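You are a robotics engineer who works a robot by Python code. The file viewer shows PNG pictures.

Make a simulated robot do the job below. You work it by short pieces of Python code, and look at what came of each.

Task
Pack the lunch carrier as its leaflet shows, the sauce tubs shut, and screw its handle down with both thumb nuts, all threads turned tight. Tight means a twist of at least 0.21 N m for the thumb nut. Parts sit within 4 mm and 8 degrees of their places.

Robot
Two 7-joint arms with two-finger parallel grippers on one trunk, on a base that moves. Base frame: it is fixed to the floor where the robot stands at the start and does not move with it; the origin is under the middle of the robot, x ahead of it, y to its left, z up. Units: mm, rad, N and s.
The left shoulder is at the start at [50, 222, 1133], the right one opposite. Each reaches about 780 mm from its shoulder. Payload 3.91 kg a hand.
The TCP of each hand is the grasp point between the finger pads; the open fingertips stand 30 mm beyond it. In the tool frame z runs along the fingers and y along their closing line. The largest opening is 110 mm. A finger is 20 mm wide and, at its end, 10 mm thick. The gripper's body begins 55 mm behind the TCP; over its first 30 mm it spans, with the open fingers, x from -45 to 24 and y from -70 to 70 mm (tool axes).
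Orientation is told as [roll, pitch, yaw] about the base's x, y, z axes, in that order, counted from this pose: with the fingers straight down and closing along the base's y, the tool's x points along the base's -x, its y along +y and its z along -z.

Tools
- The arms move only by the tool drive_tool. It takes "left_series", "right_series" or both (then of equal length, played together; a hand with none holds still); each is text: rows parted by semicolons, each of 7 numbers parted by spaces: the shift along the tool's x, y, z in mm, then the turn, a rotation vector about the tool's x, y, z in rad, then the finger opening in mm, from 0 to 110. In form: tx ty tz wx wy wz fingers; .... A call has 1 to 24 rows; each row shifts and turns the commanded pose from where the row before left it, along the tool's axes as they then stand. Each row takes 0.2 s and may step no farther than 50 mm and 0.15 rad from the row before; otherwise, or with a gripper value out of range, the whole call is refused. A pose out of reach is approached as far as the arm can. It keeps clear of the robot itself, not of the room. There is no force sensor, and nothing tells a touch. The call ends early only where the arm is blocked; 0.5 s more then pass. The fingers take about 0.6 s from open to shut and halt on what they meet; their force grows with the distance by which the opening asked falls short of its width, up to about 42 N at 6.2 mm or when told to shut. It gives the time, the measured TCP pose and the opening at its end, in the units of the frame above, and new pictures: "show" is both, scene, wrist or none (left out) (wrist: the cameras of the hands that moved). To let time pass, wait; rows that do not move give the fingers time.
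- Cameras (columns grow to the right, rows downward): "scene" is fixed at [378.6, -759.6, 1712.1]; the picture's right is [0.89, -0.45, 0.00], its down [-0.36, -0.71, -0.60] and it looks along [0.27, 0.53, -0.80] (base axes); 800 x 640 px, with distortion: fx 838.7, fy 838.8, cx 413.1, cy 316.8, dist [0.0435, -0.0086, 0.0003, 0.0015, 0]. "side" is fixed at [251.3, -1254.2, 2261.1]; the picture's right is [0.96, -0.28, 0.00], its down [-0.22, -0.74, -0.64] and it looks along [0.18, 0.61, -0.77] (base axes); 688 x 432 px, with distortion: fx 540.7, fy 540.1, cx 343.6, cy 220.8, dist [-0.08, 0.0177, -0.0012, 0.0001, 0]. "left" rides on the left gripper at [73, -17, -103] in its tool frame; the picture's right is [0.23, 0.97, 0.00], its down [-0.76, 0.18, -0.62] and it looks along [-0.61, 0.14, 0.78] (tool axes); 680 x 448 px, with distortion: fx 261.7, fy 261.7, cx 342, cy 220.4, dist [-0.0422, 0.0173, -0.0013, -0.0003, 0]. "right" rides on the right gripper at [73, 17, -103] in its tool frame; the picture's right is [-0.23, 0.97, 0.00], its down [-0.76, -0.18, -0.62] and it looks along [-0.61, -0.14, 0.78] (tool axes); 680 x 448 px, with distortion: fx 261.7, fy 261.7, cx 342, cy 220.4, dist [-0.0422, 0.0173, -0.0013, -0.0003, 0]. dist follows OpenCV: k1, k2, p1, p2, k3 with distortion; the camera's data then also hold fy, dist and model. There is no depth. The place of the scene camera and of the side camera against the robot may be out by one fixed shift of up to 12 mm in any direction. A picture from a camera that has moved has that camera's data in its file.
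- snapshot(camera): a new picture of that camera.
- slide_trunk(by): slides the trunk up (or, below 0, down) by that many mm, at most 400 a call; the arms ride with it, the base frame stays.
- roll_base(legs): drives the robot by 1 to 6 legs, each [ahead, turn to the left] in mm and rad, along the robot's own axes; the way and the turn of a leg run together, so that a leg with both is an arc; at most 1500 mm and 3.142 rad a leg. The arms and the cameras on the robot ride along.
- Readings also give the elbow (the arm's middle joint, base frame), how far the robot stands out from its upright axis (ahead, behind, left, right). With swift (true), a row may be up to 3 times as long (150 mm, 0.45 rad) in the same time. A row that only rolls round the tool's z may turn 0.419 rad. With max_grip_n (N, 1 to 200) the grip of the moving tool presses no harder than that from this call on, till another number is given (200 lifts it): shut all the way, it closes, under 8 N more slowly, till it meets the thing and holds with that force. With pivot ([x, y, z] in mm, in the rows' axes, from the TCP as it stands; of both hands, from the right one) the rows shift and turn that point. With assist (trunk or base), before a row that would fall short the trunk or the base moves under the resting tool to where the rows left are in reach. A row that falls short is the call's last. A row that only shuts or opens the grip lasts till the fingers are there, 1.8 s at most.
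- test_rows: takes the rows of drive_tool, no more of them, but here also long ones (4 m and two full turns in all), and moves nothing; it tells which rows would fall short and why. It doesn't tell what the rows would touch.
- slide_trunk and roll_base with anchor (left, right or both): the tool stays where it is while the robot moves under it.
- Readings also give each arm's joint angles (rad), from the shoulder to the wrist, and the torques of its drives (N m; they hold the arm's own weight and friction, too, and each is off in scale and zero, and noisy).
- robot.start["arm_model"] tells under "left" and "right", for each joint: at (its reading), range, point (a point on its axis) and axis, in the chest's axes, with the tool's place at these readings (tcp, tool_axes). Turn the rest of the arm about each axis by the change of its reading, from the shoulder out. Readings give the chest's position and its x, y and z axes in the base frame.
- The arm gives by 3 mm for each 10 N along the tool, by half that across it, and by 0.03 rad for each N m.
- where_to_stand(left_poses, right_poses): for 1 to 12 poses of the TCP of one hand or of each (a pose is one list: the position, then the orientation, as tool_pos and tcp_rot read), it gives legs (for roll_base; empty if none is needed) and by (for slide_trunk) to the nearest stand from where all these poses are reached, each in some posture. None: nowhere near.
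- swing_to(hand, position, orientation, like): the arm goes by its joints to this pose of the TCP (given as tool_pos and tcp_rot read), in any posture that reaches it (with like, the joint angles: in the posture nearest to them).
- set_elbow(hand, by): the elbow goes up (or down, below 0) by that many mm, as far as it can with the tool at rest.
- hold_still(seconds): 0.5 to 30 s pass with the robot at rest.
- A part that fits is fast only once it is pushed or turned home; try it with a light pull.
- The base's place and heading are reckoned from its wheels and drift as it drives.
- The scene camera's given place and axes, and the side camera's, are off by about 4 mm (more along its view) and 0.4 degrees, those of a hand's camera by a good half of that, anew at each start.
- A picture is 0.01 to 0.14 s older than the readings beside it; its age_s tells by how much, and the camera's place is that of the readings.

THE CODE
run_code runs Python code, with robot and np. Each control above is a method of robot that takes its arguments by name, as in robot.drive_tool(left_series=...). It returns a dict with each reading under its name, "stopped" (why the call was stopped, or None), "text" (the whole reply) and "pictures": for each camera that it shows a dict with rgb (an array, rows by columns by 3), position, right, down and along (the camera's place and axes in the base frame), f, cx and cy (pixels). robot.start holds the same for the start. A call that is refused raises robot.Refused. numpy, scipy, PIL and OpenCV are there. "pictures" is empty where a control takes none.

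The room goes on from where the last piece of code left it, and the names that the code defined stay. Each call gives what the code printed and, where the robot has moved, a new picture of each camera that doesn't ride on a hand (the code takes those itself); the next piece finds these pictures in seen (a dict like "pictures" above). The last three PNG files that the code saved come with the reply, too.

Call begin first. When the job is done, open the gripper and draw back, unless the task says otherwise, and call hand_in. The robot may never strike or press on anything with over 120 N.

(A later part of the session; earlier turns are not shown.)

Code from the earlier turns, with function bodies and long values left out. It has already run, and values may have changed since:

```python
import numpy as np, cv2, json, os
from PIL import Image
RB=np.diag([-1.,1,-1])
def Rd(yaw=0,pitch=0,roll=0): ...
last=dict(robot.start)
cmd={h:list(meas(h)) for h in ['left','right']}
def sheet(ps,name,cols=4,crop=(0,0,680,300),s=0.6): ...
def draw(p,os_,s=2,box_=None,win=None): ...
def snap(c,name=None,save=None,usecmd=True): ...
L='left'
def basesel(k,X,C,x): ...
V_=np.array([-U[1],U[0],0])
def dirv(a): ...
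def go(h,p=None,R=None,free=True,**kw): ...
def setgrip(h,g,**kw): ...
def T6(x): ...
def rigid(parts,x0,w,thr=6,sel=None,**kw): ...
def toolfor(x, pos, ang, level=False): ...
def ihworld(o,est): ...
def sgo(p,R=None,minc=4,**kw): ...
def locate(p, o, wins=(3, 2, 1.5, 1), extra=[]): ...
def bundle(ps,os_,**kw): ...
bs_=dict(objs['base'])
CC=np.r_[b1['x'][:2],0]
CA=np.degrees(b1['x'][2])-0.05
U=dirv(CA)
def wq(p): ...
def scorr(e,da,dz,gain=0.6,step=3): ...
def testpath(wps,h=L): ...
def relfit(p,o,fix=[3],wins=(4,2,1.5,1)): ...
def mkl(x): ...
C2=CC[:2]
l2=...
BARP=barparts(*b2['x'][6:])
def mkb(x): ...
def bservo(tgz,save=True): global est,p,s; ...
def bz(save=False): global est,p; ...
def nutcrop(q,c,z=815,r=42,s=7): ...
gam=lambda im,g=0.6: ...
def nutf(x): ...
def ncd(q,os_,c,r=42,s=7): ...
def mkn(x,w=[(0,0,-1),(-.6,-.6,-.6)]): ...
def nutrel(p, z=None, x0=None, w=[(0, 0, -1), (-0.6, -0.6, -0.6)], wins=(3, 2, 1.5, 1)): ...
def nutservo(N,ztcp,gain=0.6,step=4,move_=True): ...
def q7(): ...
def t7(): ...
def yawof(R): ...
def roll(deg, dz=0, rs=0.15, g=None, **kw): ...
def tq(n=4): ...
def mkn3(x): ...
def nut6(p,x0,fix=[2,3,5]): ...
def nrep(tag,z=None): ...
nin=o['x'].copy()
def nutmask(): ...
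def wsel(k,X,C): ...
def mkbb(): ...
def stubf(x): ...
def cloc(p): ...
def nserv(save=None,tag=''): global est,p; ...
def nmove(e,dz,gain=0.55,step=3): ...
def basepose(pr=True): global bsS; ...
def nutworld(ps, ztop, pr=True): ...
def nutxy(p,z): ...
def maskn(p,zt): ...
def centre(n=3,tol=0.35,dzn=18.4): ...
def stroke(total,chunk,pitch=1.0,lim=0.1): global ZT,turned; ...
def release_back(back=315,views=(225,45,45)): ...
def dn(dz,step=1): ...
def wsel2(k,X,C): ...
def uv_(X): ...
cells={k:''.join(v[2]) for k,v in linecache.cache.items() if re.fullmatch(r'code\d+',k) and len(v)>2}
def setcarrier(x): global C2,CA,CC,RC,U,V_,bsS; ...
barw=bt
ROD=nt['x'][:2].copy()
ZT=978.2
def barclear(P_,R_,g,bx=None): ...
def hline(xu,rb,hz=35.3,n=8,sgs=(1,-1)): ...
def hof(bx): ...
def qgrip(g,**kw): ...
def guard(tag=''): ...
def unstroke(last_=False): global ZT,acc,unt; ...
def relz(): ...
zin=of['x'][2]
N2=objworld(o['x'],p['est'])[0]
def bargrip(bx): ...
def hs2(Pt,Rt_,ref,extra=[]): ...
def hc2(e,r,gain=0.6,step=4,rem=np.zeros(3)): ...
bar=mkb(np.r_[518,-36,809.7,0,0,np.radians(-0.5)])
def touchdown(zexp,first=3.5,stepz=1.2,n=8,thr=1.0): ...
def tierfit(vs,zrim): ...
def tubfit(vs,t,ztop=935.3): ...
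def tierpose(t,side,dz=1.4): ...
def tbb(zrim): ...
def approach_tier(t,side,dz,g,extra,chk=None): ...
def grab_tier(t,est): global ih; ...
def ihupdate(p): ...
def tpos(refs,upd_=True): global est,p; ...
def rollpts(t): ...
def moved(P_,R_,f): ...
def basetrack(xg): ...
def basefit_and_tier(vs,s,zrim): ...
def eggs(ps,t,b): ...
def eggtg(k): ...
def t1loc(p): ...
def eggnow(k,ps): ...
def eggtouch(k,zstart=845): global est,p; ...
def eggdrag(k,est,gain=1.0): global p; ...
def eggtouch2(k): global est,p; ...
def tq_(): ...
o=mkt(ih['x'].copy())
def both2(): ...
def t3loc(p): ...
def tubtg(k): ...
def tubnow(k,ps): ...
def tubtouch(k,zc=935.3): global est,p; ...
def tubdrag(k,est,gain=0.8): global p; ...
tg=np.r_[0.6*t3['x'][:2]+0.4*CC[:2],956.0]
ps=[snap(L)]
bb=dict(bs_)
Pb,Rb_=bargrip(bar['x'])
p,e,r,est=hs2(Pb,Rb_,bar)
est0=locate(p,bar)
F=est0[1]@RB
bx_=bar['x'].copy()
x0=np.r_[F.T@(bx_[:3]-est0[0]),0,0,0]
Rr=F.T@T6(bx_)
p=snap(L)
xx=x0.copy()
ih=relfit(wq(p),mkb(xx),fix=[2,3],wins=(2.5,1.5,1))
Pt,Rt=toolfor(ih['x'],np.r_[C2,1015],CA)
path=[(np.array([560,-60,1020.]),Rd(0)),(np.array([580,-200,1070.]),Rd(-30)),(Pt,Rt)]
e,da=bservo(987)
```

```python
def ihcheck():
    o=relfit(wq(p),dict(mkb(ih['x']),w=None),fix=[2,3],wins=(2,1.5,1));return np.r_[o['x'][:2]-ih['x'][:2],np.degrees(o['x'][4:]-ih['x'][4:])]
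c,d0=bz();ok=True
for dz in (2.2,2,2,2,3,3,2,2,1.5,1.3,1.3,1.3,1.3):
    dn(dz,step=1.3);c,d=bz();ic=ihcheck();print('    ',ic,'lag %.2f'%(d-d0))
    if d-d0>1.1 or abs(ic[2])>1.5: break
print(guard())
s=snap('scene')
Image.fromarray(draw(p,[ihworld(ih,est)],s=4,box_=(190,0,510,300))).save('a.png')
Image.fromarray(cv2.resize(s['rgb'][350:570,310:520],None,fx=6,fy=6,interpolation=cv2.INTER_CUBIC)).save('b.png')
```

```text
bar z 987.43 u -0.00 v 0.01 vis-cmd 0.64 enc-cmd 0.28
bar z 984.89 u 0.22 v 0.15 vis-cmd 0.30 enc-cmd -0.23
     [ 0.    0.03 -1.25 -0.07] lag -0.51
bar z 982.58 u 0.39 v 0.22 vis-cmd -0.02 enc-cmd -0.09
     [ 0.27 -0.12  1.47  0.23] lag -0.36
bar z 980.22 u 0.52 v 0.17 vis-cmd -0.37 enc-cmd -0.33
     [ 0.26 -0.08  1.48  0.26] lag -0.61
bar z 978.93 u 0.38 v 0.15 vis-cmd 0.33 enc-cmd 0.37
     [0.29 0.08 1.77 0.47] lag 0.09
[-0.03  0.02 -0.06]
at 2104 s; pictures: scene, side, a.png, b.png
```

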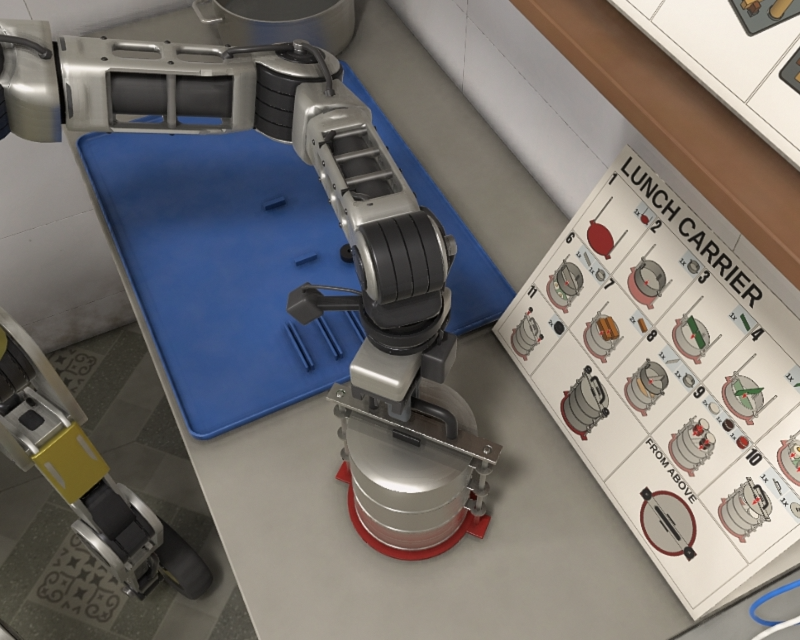

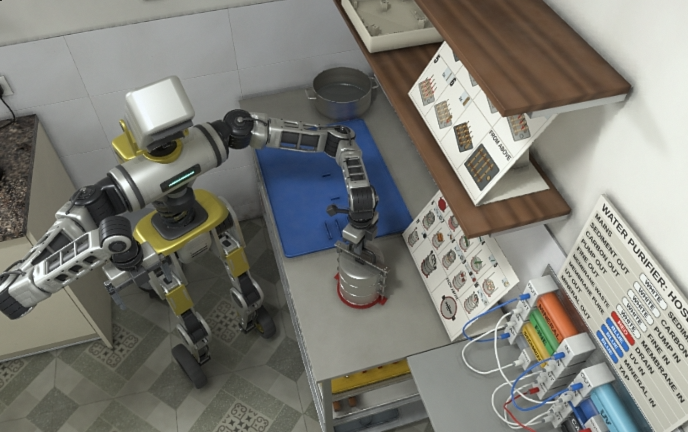

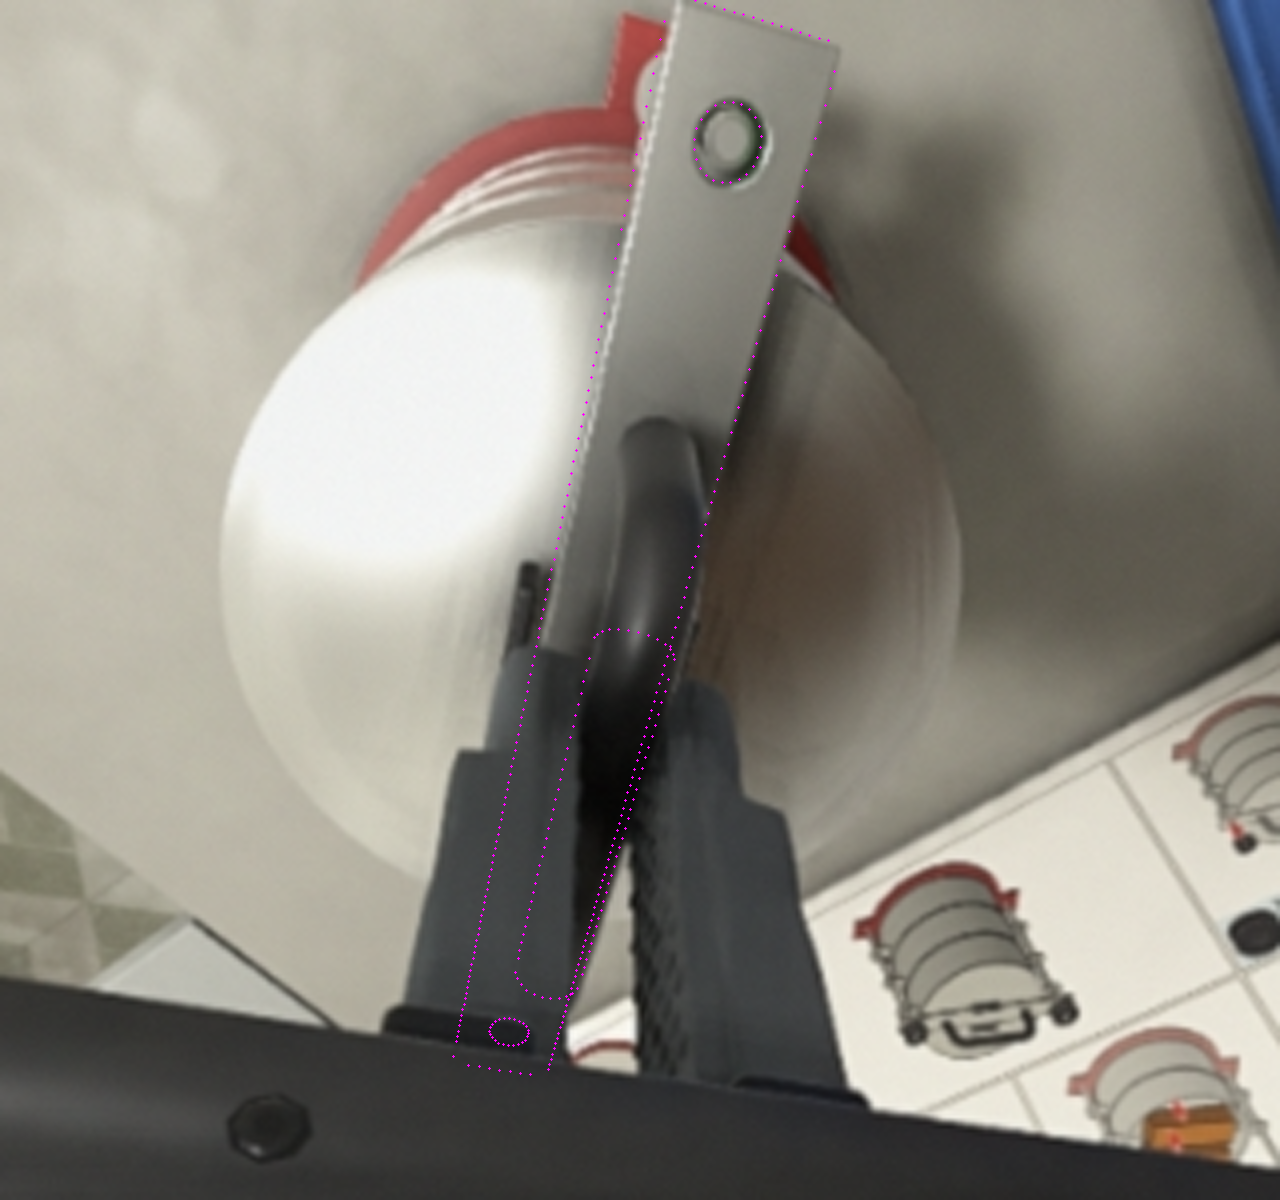

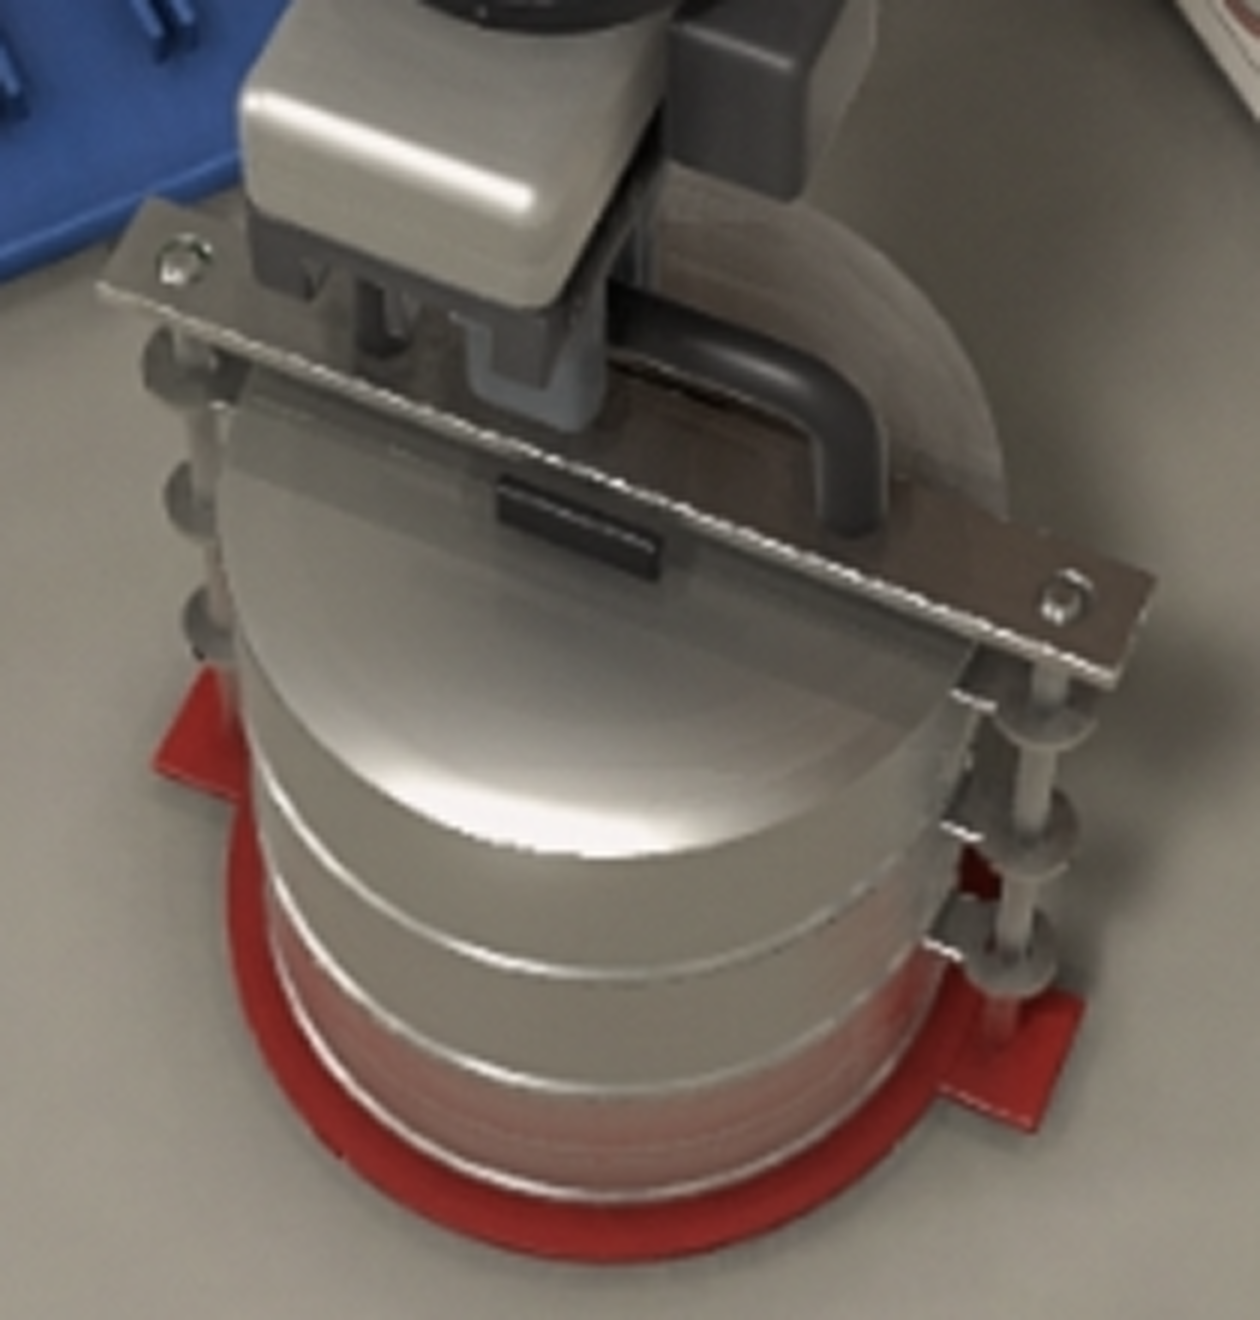

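```python
for dz in (3,3,2,2,1.5,1.3,1.3,1.3,1.3):
    dn(dz,step=1.3);c,d=bz();print('     lag %.2f'%(d-d0))
    if d-d0>1.1: break
print(guard())
s=snap('scene')
Image.fromarray(draw(p,[ihworld(ih,est)],s=4,box_=(190,0,510,300))).save('a.png')
Image.fromarray(cv2.resize(s['rgb'][350:570,310:520],None,fx=6,fy=6,interpolation=cv2.INTER_CUBIC)).save('b.png')
```

```text
bar z 975.77 u -0.34 v -0.14 vis-cmd 0.17 enc-cmd 0.63
     lag 0.35
bar z 972.57 u 0.11 v 0.06 vis-cmd -0.02 enc-cmd -0.05
     lag -0.33
bar z 970.44 u 0.20 v 0.06 vis-cmd -0.15 enc-cmd -0.16
     lag -0.44
bar z 969.04 u 0.25 v 0.01 vis-cmd 0.44 enc-cmd 0.63
     lag 0.35
bar z 967.49 u 0.25 v -0.02 vis-cmd 0.39 enc-cmd 0.25
     lag -0.03
bar z 966.13 u 0.23 v -0.07 vis-cmd 0.33 enc-cmd 0.13
     lag -0.15
bar z 965.84 u -0.30 v -0.49 vis-cmd 1.35 enc-cmd 1.25
     lag 0.97
bar z 965.56 u -0.43 v -0.49 vis-cmd 2.38 enc-cmd 1.64
     lag 1.36
[-0.02 -0.   -0.04]
at 2109 s; pictures: scene, side, a.png, b.png
```

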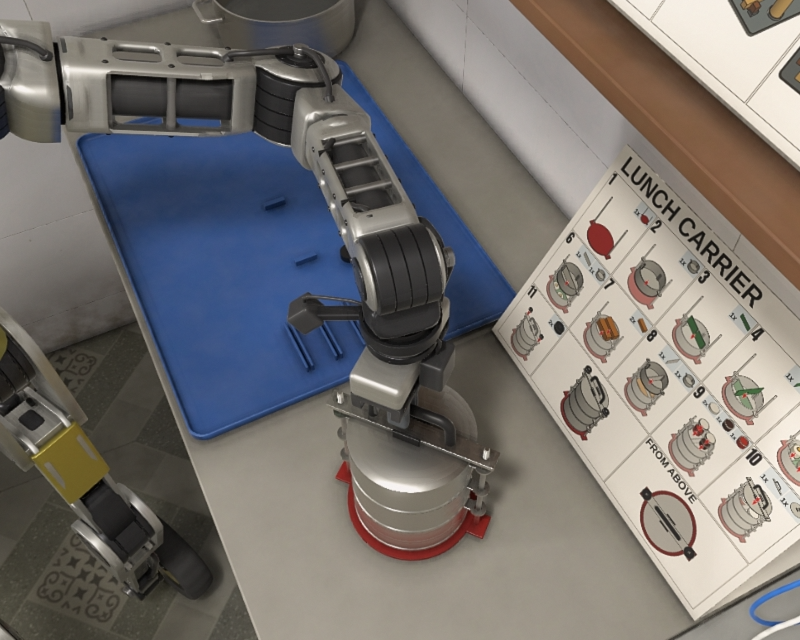

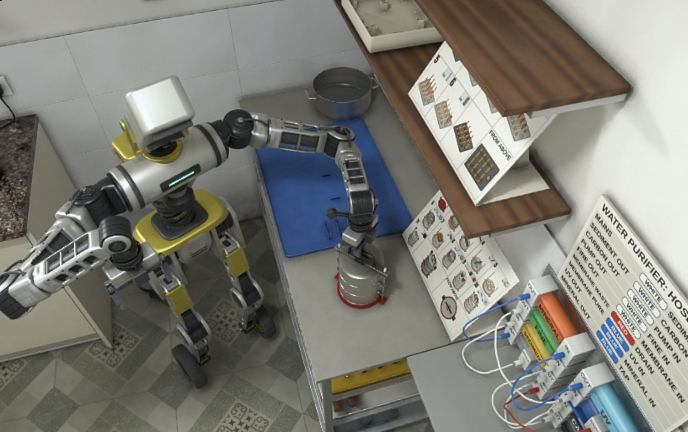

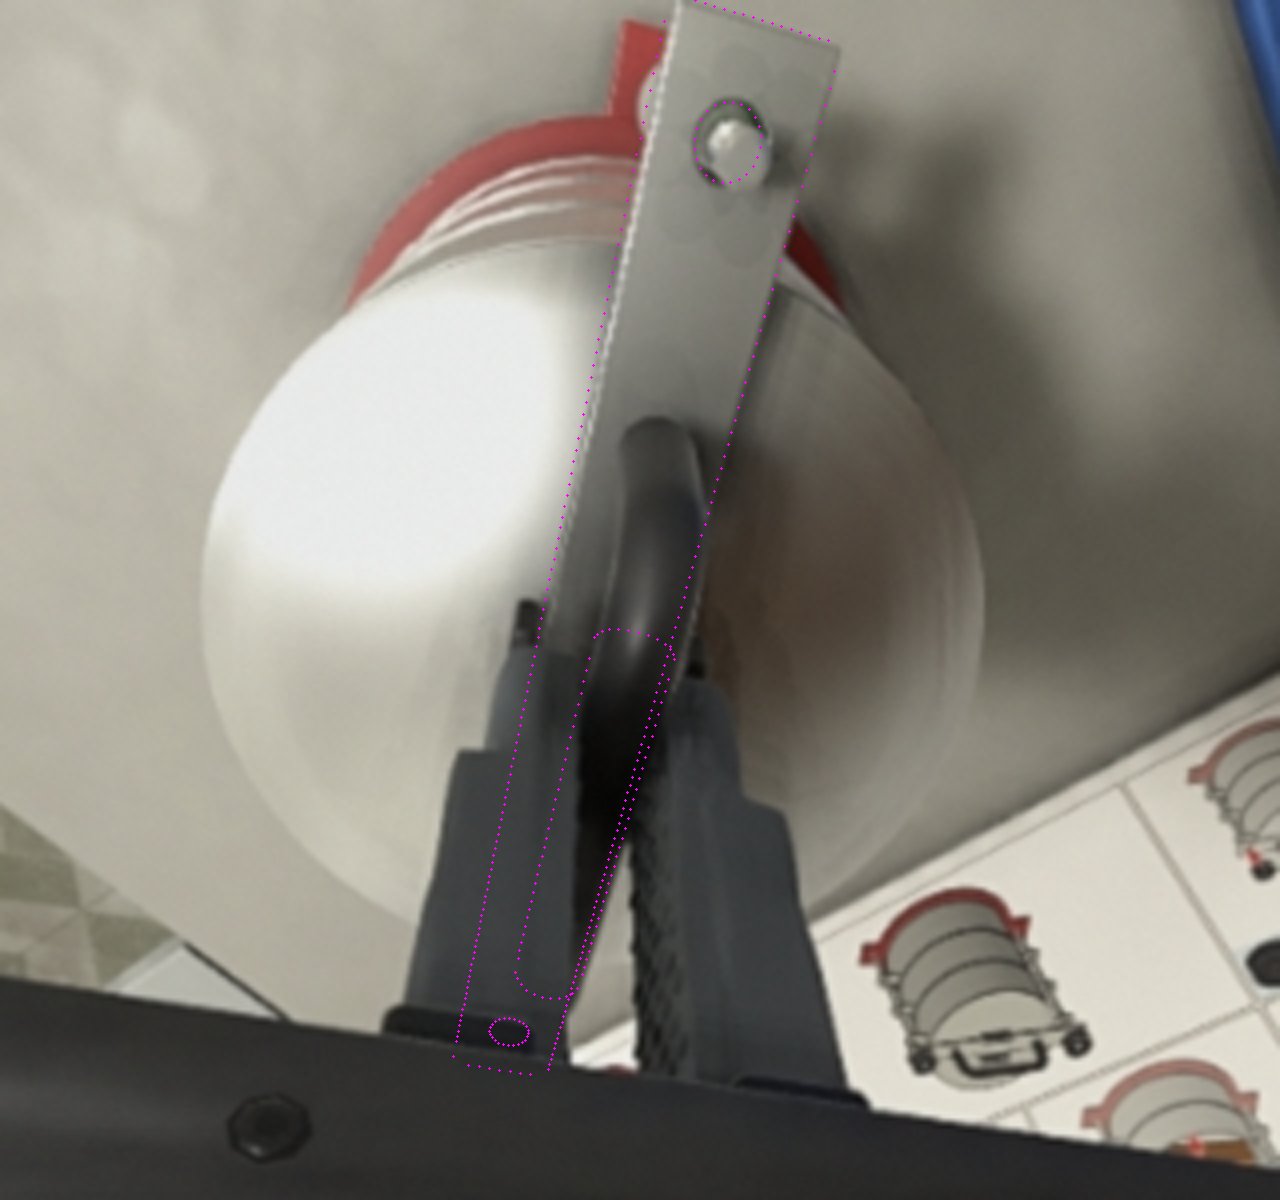

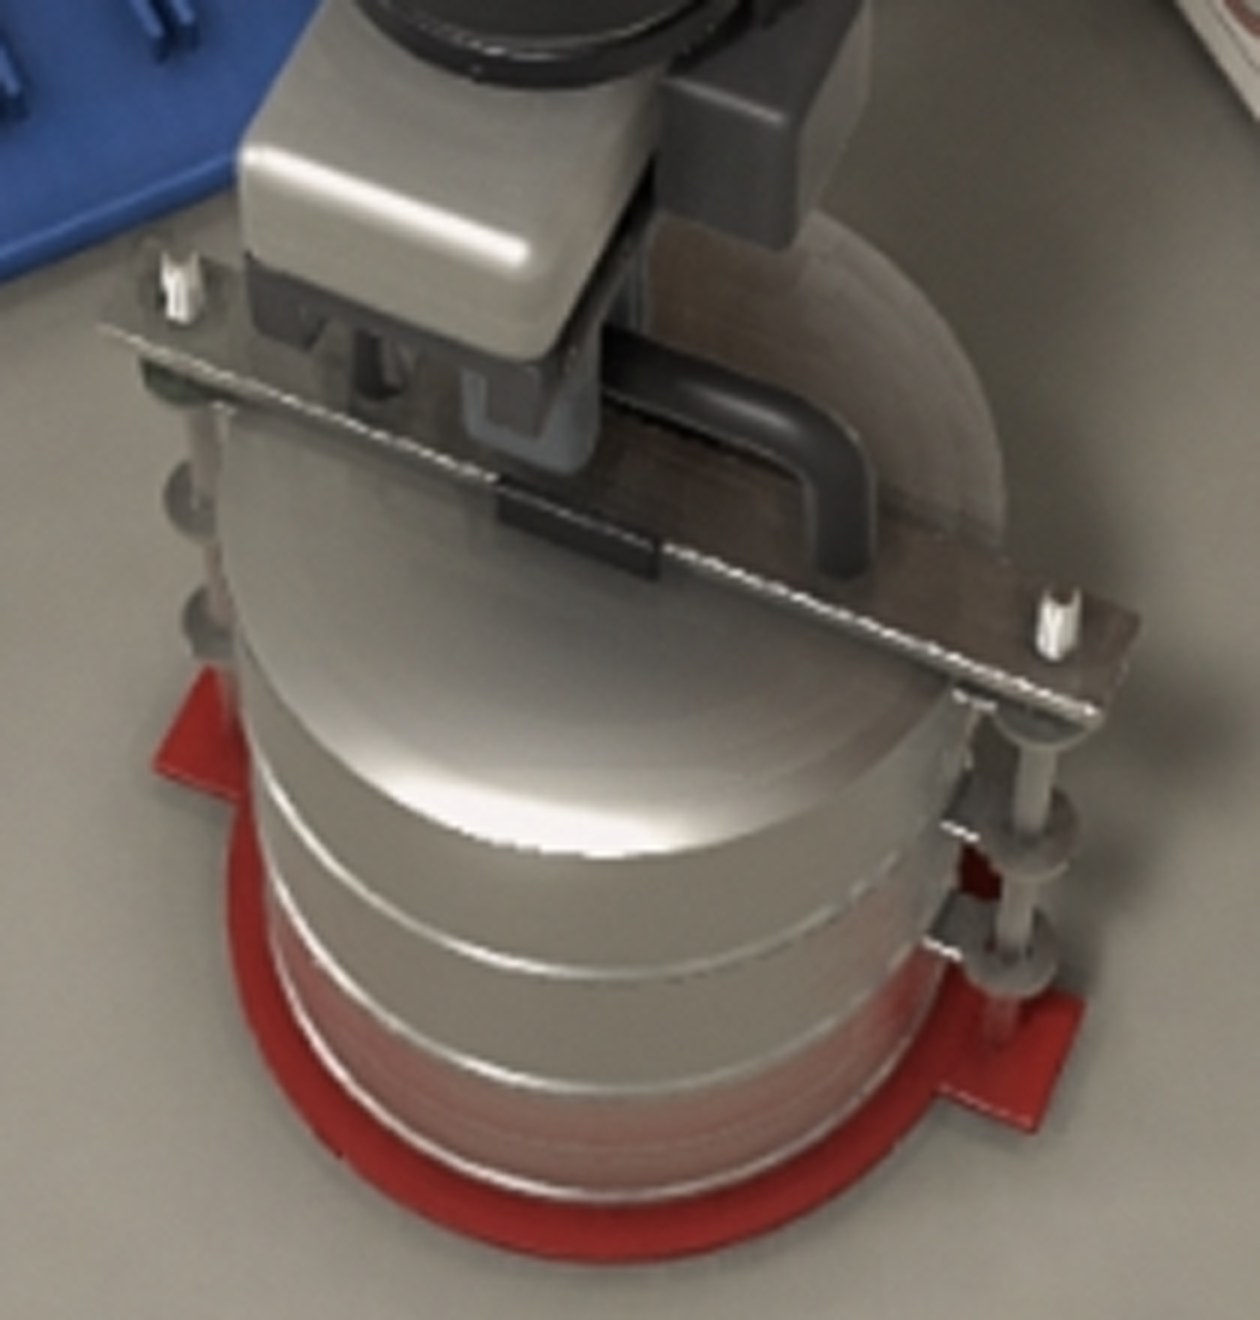

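```python
dn(-1.7,step=1)
setgrip(L,18,max_grip_n=200);setgrip(L,44)
dn(-20,step=7);dn(-35,step=15);print(guard())
pb0=snap(L)
print(ROD,ZT,nin if 'nin' in globals() else None,barw['x'],barw.keys())
```

```text
gap 17.9 
gap 43.9 
[-0.02  0.02 -0.07]
[ 568.99 -500.3 ] 985.075 [ -0.06   0.1  -18.37   0.     0.     0.  ] [ 588.36 -425.29  973.09    0.13   -0.07   -1.84] dict_keys(['x', 'f', 'w', 'thr', 'sel', 'fix'])
at 2113 s; pictures: scene, side
```

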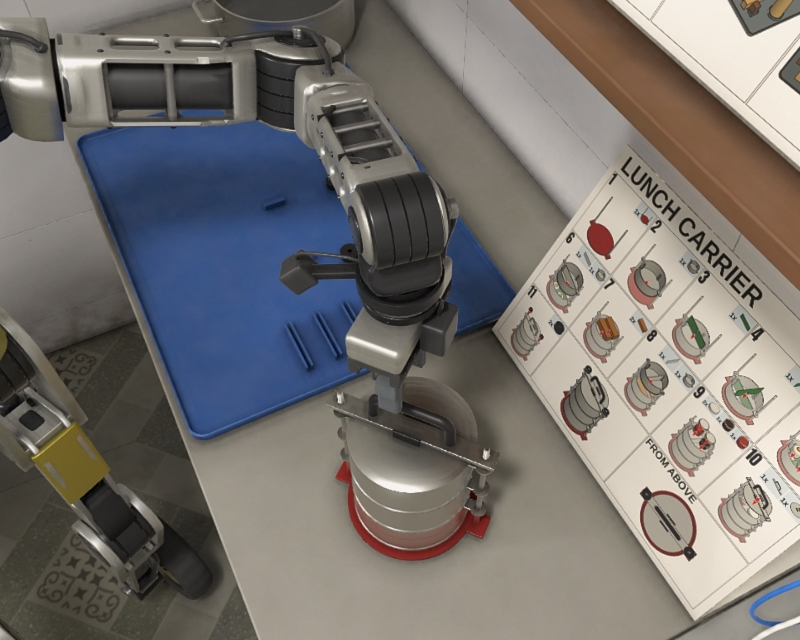

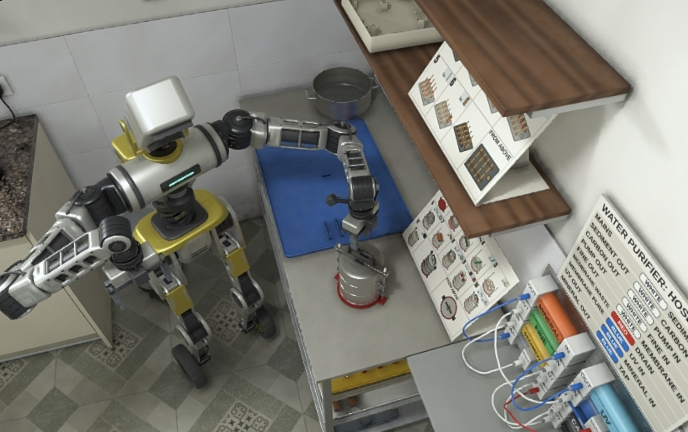

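```python
RF=C2+79*U[:2];RN=C2-79*U[:2]
pv=[pb0]
path=[(np.r_[RF,1070],Rd(CA)),(np.r_[RF,1055],Rd(CA-90)),(np.r_[C2,1075],Rd(CA-180)),(np.r_[C2,1075],Rd(CA-90)),(np.r_[RN,1055],Rd(CA-90)),(np.r_[RN,1055],Rd(CA)),(np.r_[RN,1055],Rd(CA+60))]
print(testpath(path))
for P_,R_ in path: go(L,P_,R_,quiet=True,step=25,g=60);pv.append(snap(L))
barw=rigid(BARP,np.r_[C2,965.1,0,0,np.radians(CA)],None,6,wsel);barw['fix']=[3]
def mkstub(R): return dict(x=np.r_[R,979.1,3.0],f=stubf,w=None,thr=8,fix=[2],sel=lambda k,X,C,x:(X[:,2]>967.5)&(X[:,2]<977.5))
sF,sN=mkstub(RF),mkstub(RN)
l2['fix']=list(range(12))
for q in pv: q['sp']=1.0;q['sr']=0.08;q['d']=np.zeros(6)
bundle(pv,[barw,l2,mkbb(),sF,sN],wins=(3,2,1.5,1))
print('bar u,v,z',(barw['x'][:3]-CC)@U,(barw['x'][:3]-CC)@V_,barw['x'][2],np.degrees(barw['x'][3:])-[0,0,CA],'stubs',sF['x']-np.r_[RF,0,0],sN['x']-np.r_[RN,0,0],[q['d'][:3] for q in pv])
sheet([draw(q,[barw,l2,sF,sN],s=2,box_=(180,0,520,280)) for q in pv[:8]],'a.png',cols=3,s=0.95)
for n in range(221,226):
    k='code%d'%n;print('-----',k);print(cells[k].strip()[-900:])
```

```text
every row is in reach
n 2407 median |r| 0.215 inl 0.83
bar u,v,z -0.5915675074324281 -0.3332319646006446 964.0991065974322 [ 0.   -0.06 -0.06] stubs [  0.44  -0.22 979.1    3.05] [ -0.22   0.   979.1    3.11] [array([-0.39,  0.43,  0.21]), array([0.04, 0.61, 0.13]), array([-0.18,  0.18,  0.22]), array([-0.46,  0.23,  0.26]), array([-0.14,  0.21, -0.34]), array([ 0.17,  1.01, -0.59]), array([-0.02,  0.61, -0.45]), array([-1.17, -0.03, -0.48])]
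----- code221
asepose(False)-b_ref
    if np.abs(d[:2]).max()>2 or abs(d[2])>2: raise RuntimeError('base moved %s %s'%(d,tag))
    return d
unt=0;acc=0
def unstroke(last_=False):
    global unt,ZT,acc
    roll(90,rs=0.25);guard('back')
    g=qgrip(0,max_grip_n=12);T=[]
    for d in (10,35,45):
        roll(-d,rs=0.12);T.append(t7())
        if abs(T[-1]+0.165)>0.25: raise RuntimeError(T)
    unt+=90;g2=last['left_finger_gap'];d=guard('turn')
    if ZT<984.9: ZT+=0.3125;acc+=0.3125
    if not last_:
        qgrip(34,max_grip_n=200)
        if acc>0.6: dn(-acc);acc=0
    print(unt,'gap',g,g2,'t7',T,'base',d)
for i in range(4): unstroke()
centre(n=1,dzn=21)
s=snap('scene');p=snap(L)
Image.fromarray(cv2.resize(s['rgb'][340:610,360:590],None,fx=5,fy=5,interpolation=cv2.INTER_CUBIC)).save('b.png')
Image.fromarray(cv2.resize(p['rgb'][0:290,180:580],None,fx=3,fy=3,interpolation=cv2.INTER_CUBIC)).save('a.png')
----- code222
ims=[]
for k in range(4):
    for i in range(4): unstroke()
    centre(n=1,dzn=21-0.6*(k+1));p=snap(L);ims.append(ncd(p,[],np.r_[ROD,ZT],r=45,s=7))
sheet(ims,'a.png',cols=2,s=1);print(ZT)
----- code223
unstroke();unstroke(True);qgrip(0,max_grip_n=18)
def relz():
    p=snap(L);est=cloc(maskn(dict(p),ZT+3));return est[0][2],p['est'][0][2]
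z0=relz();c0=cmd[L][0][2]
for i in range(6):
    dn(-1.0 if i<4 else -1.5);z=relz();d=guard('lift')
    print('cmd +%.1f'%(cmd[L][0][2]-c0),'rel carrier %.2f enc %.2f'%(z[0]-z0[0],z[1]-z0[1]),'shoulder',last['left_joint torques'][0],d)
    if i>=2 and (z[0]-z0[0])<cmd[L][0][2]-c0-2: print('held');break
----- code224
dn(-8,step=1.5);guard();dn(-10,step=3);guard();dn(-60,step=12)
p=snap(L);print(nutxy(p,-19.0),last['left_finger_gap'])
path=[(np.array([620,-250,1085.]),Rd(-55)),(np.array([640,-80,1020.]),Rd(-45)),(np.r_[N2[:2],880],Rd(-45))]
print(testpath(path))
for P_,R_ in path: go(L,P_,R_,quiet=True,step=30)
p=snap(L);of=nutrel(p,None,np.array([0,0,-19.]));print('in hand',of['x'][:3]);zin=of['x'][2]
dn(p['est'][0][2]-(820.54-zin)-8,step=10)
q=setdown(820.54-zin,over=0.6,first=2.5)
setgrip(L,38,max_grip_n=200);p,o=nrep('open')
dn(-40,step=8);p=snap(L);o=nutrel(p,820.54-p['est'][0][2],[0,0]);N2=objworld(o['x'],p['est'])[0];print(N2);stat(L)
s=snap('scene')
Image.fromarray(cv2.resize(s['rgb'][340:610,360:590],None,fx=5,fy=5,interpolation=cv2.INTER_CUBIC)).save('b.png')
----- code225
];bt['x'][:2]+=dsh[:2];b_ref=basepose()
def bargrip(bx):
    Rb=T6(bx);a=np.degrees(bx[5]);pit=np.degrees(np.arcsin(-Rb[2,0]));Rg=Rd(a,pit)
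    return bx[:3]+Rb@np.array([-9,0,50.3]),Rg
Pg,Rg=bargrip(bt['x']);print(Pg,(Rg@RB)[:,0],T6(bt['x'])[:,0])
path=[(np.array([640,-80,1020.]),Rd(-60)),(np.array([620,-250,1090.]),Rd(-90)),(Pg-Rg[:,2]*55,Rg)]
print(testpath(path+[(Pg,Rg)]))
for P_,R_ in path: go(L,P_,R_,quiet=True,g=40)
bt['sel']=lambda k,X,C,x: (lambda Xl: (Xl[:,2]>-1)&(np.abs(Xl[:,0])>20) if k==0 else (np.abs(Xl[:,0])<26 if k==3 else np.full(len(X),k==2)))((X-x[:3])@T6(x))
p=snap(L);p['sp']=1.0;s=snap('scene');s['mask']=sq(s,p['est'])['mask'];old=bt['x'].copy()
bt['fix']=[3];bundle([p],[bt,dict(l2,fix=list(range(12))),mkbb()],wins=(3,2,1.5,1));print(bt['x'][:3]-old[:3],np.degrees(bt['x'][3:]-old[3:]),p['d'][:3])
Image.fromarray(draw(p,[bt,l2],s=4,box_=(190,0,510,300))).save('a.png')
at 2130 s; pictures: scene, side, a.png
```

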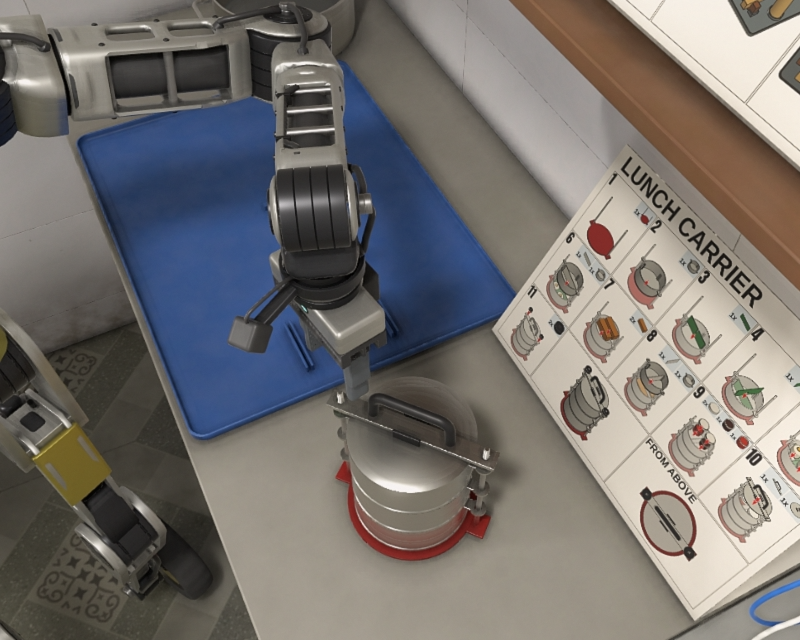

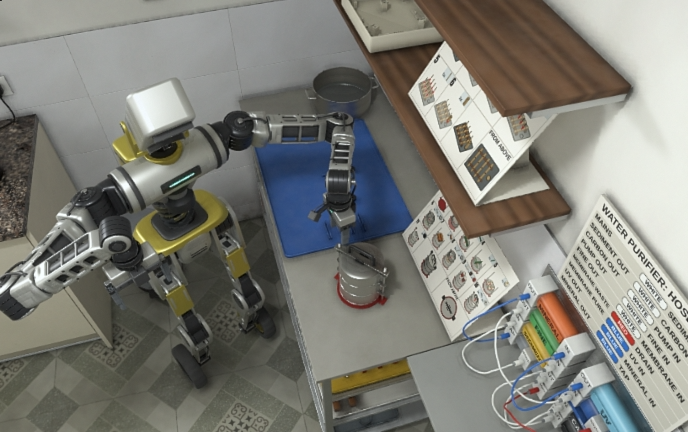

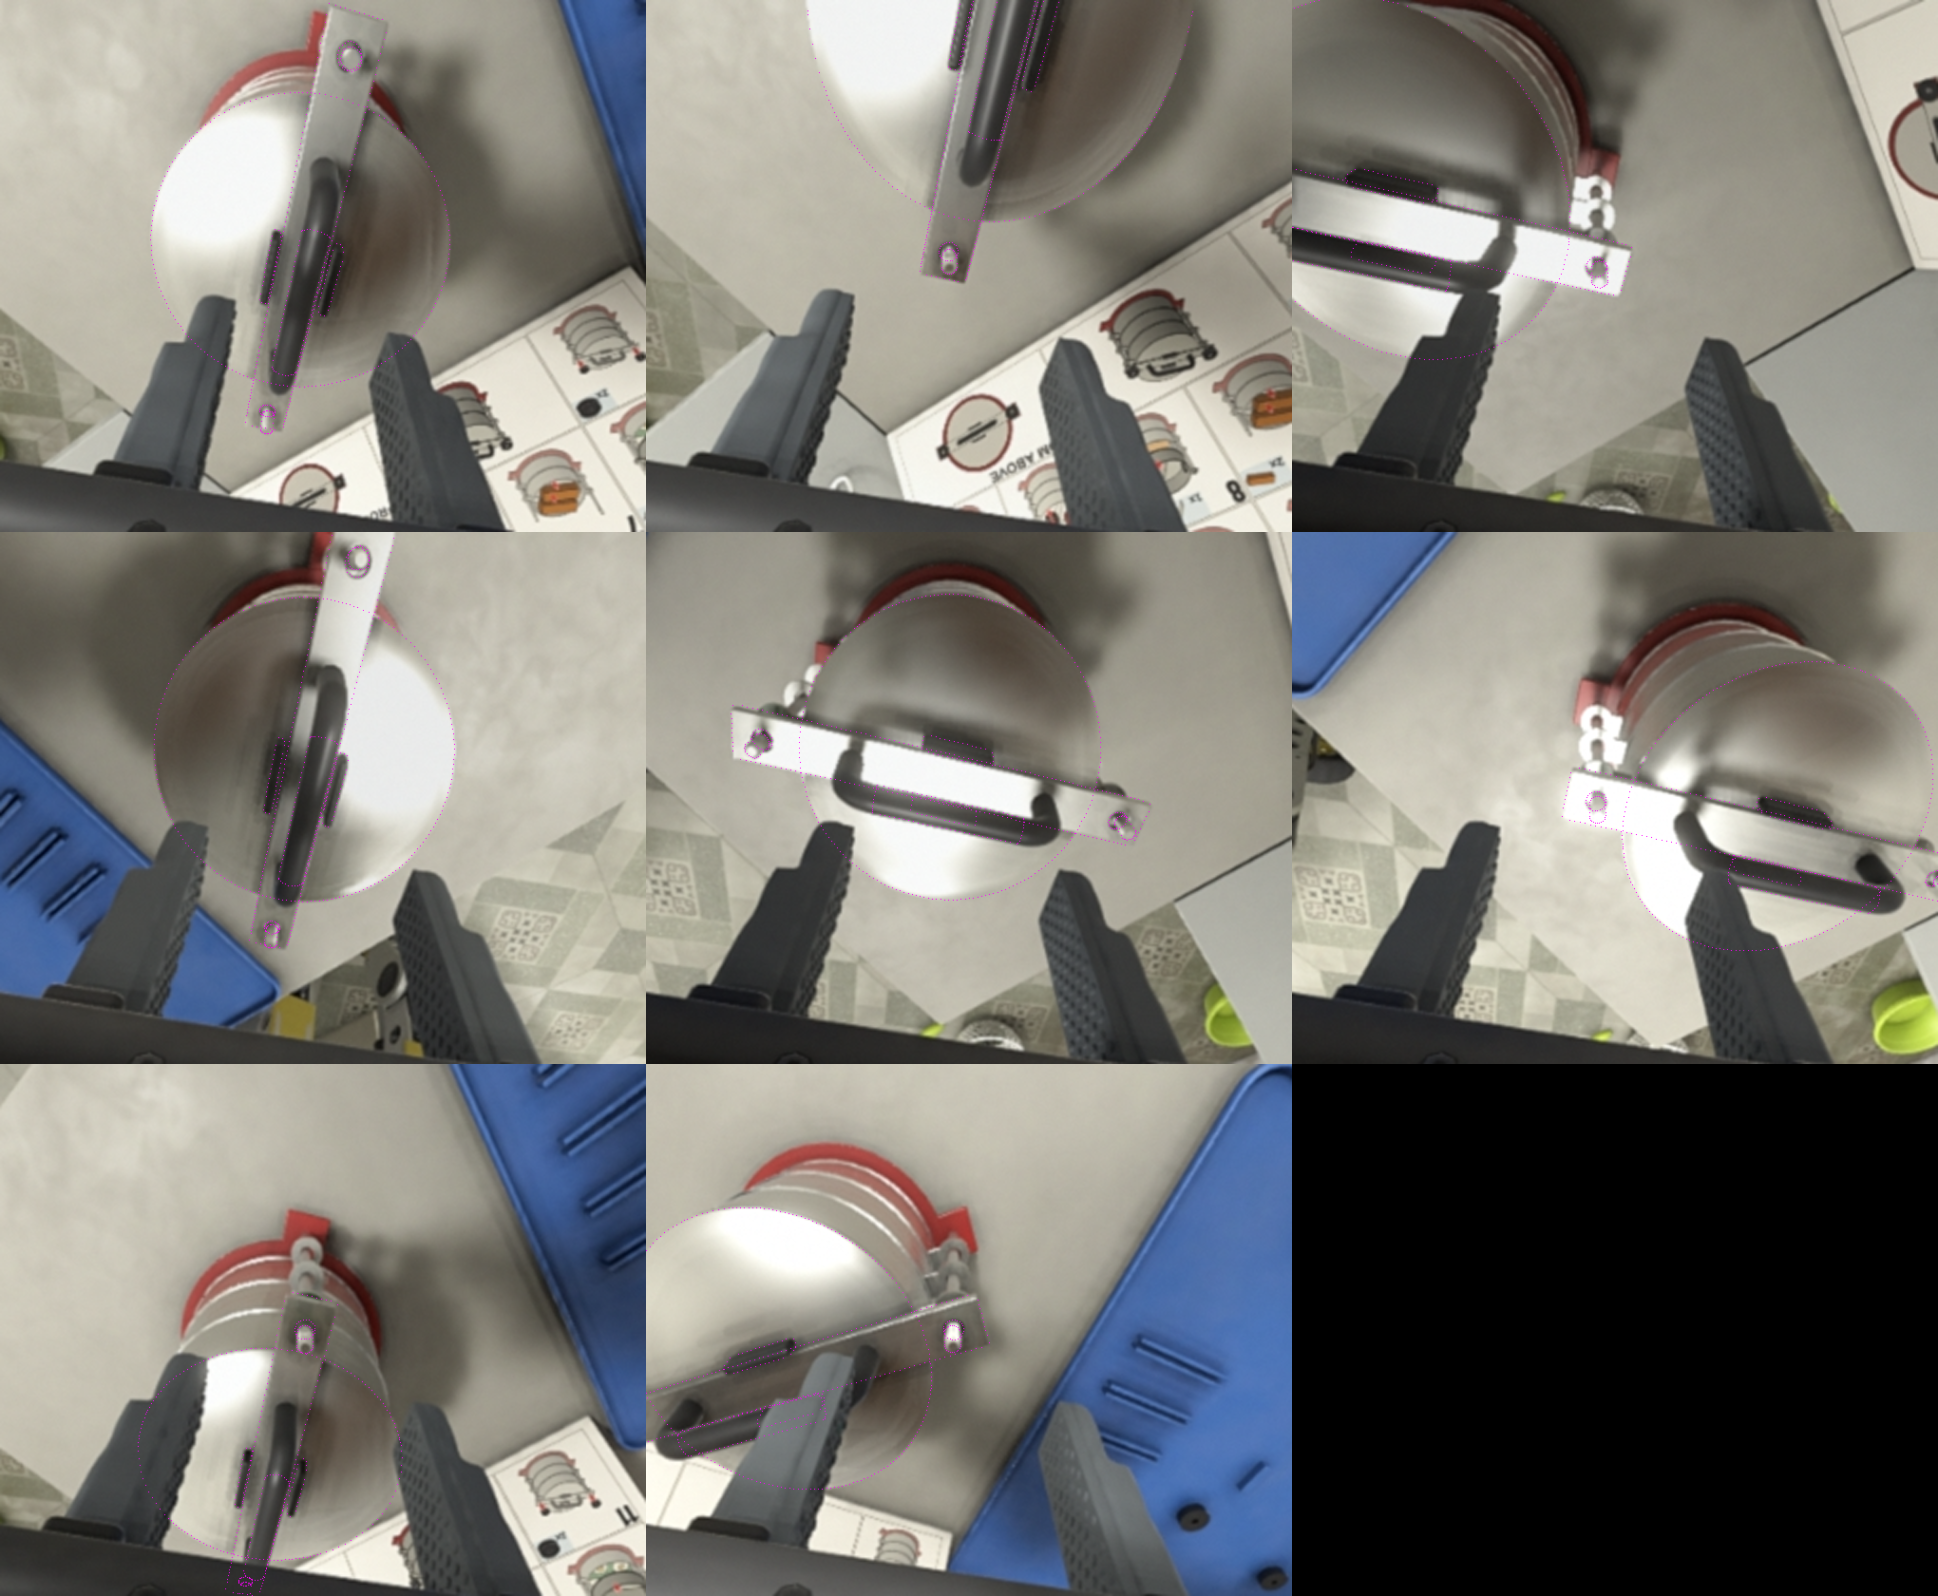

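```python
RODF=RF+0.7*(sF['x'][:2]-RF);RODN=RN+0.7*(sN['x'][:2]-RN)
path=[(np.array([580,-230,1075.]),Rd(-30)),(np.array([640,-80,1020.]),Rd(-45)),(np.r_[N2[:2],875],Rd(-45))]
print(testpath(path+[(np.r_[N2[:2],838],Rd(-45))]))
for P_,R_ in path: go(L,P_,R_,quiet=True,step=30,g=38)
print(np.array(last['left_joint angles']))
def picknut():
    global zin,nin,p,o
    nutservo(N2,852,0.8);nutservo(N2,843);nutservo(N2,838.9,0.5,2)
    setgrip(L,32,max_grip_n=200)
    for i in range(6):
        p,o=nrep('servo');xm=o['x'][:2]
        if abs(xm[0])<0.22 and abs(xm[1])<0.6: break
        F=p['est'][1]@RB;go(L,cmd[L][0]+0.5*F@np.r_[xm,0],free=False,quiet=True)
    setgrip(L,0,max_grip_n=5);nrep('5N');setgrip(L,0,max_grip_n=20);p,o=nrep('20N');zin=o['x'][2]
    dn(-10,step=4);dn(-40,step=15);p,o=nrep('air',zin);nin=o['x'].copy()
picknut()
Image.fromarray(draw(dict(wq(p),rgb=gam(p['rgb'])),[o],s=8,box_=(270,120,430,260))).save('a.png')
```

```text
every row is in reach
[ 0.93  1.9  -1.74  1.84  1.58 -0.76  0.28]
z 873.91 nut in hand [  1.88   0.05 -53.37] free z [  1.83   0.04 -53.26] tilt [0.04 0.06]
z 851.69 nut in hand [ -1.45   0.83 -31.15] free z [ -1.36   0.85 -31.31] tilt [0.08 0.08]
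z 843.10 nut in hand [ -0.66   0.08 -22.56] free z [ -0.48   0.11 -22.88] tilt [0.15 0.01]
gap 31.9 
servo xy [ -0.12   0.41 -18.83] | tiltfit [-0.13  0.42] -0.2 deg gap 31.9
gap 26.9 
5N xy [ -0.07   0.13 -18.76] | tiltfit [-0.06  0.14] 0.2 deg gap 26.9
gap 26.0 
20N xy [ -0.1    0.14 -18.72] | tiltfit [-0.11  0.16] -0.0 deg gap 26.0
air xy [  0.07   0.15 -18.72] | tiltfit [0.04 0.15] 0.2 deg gap 26.0
at 2143 s; pictures: scene, side, a.png
```

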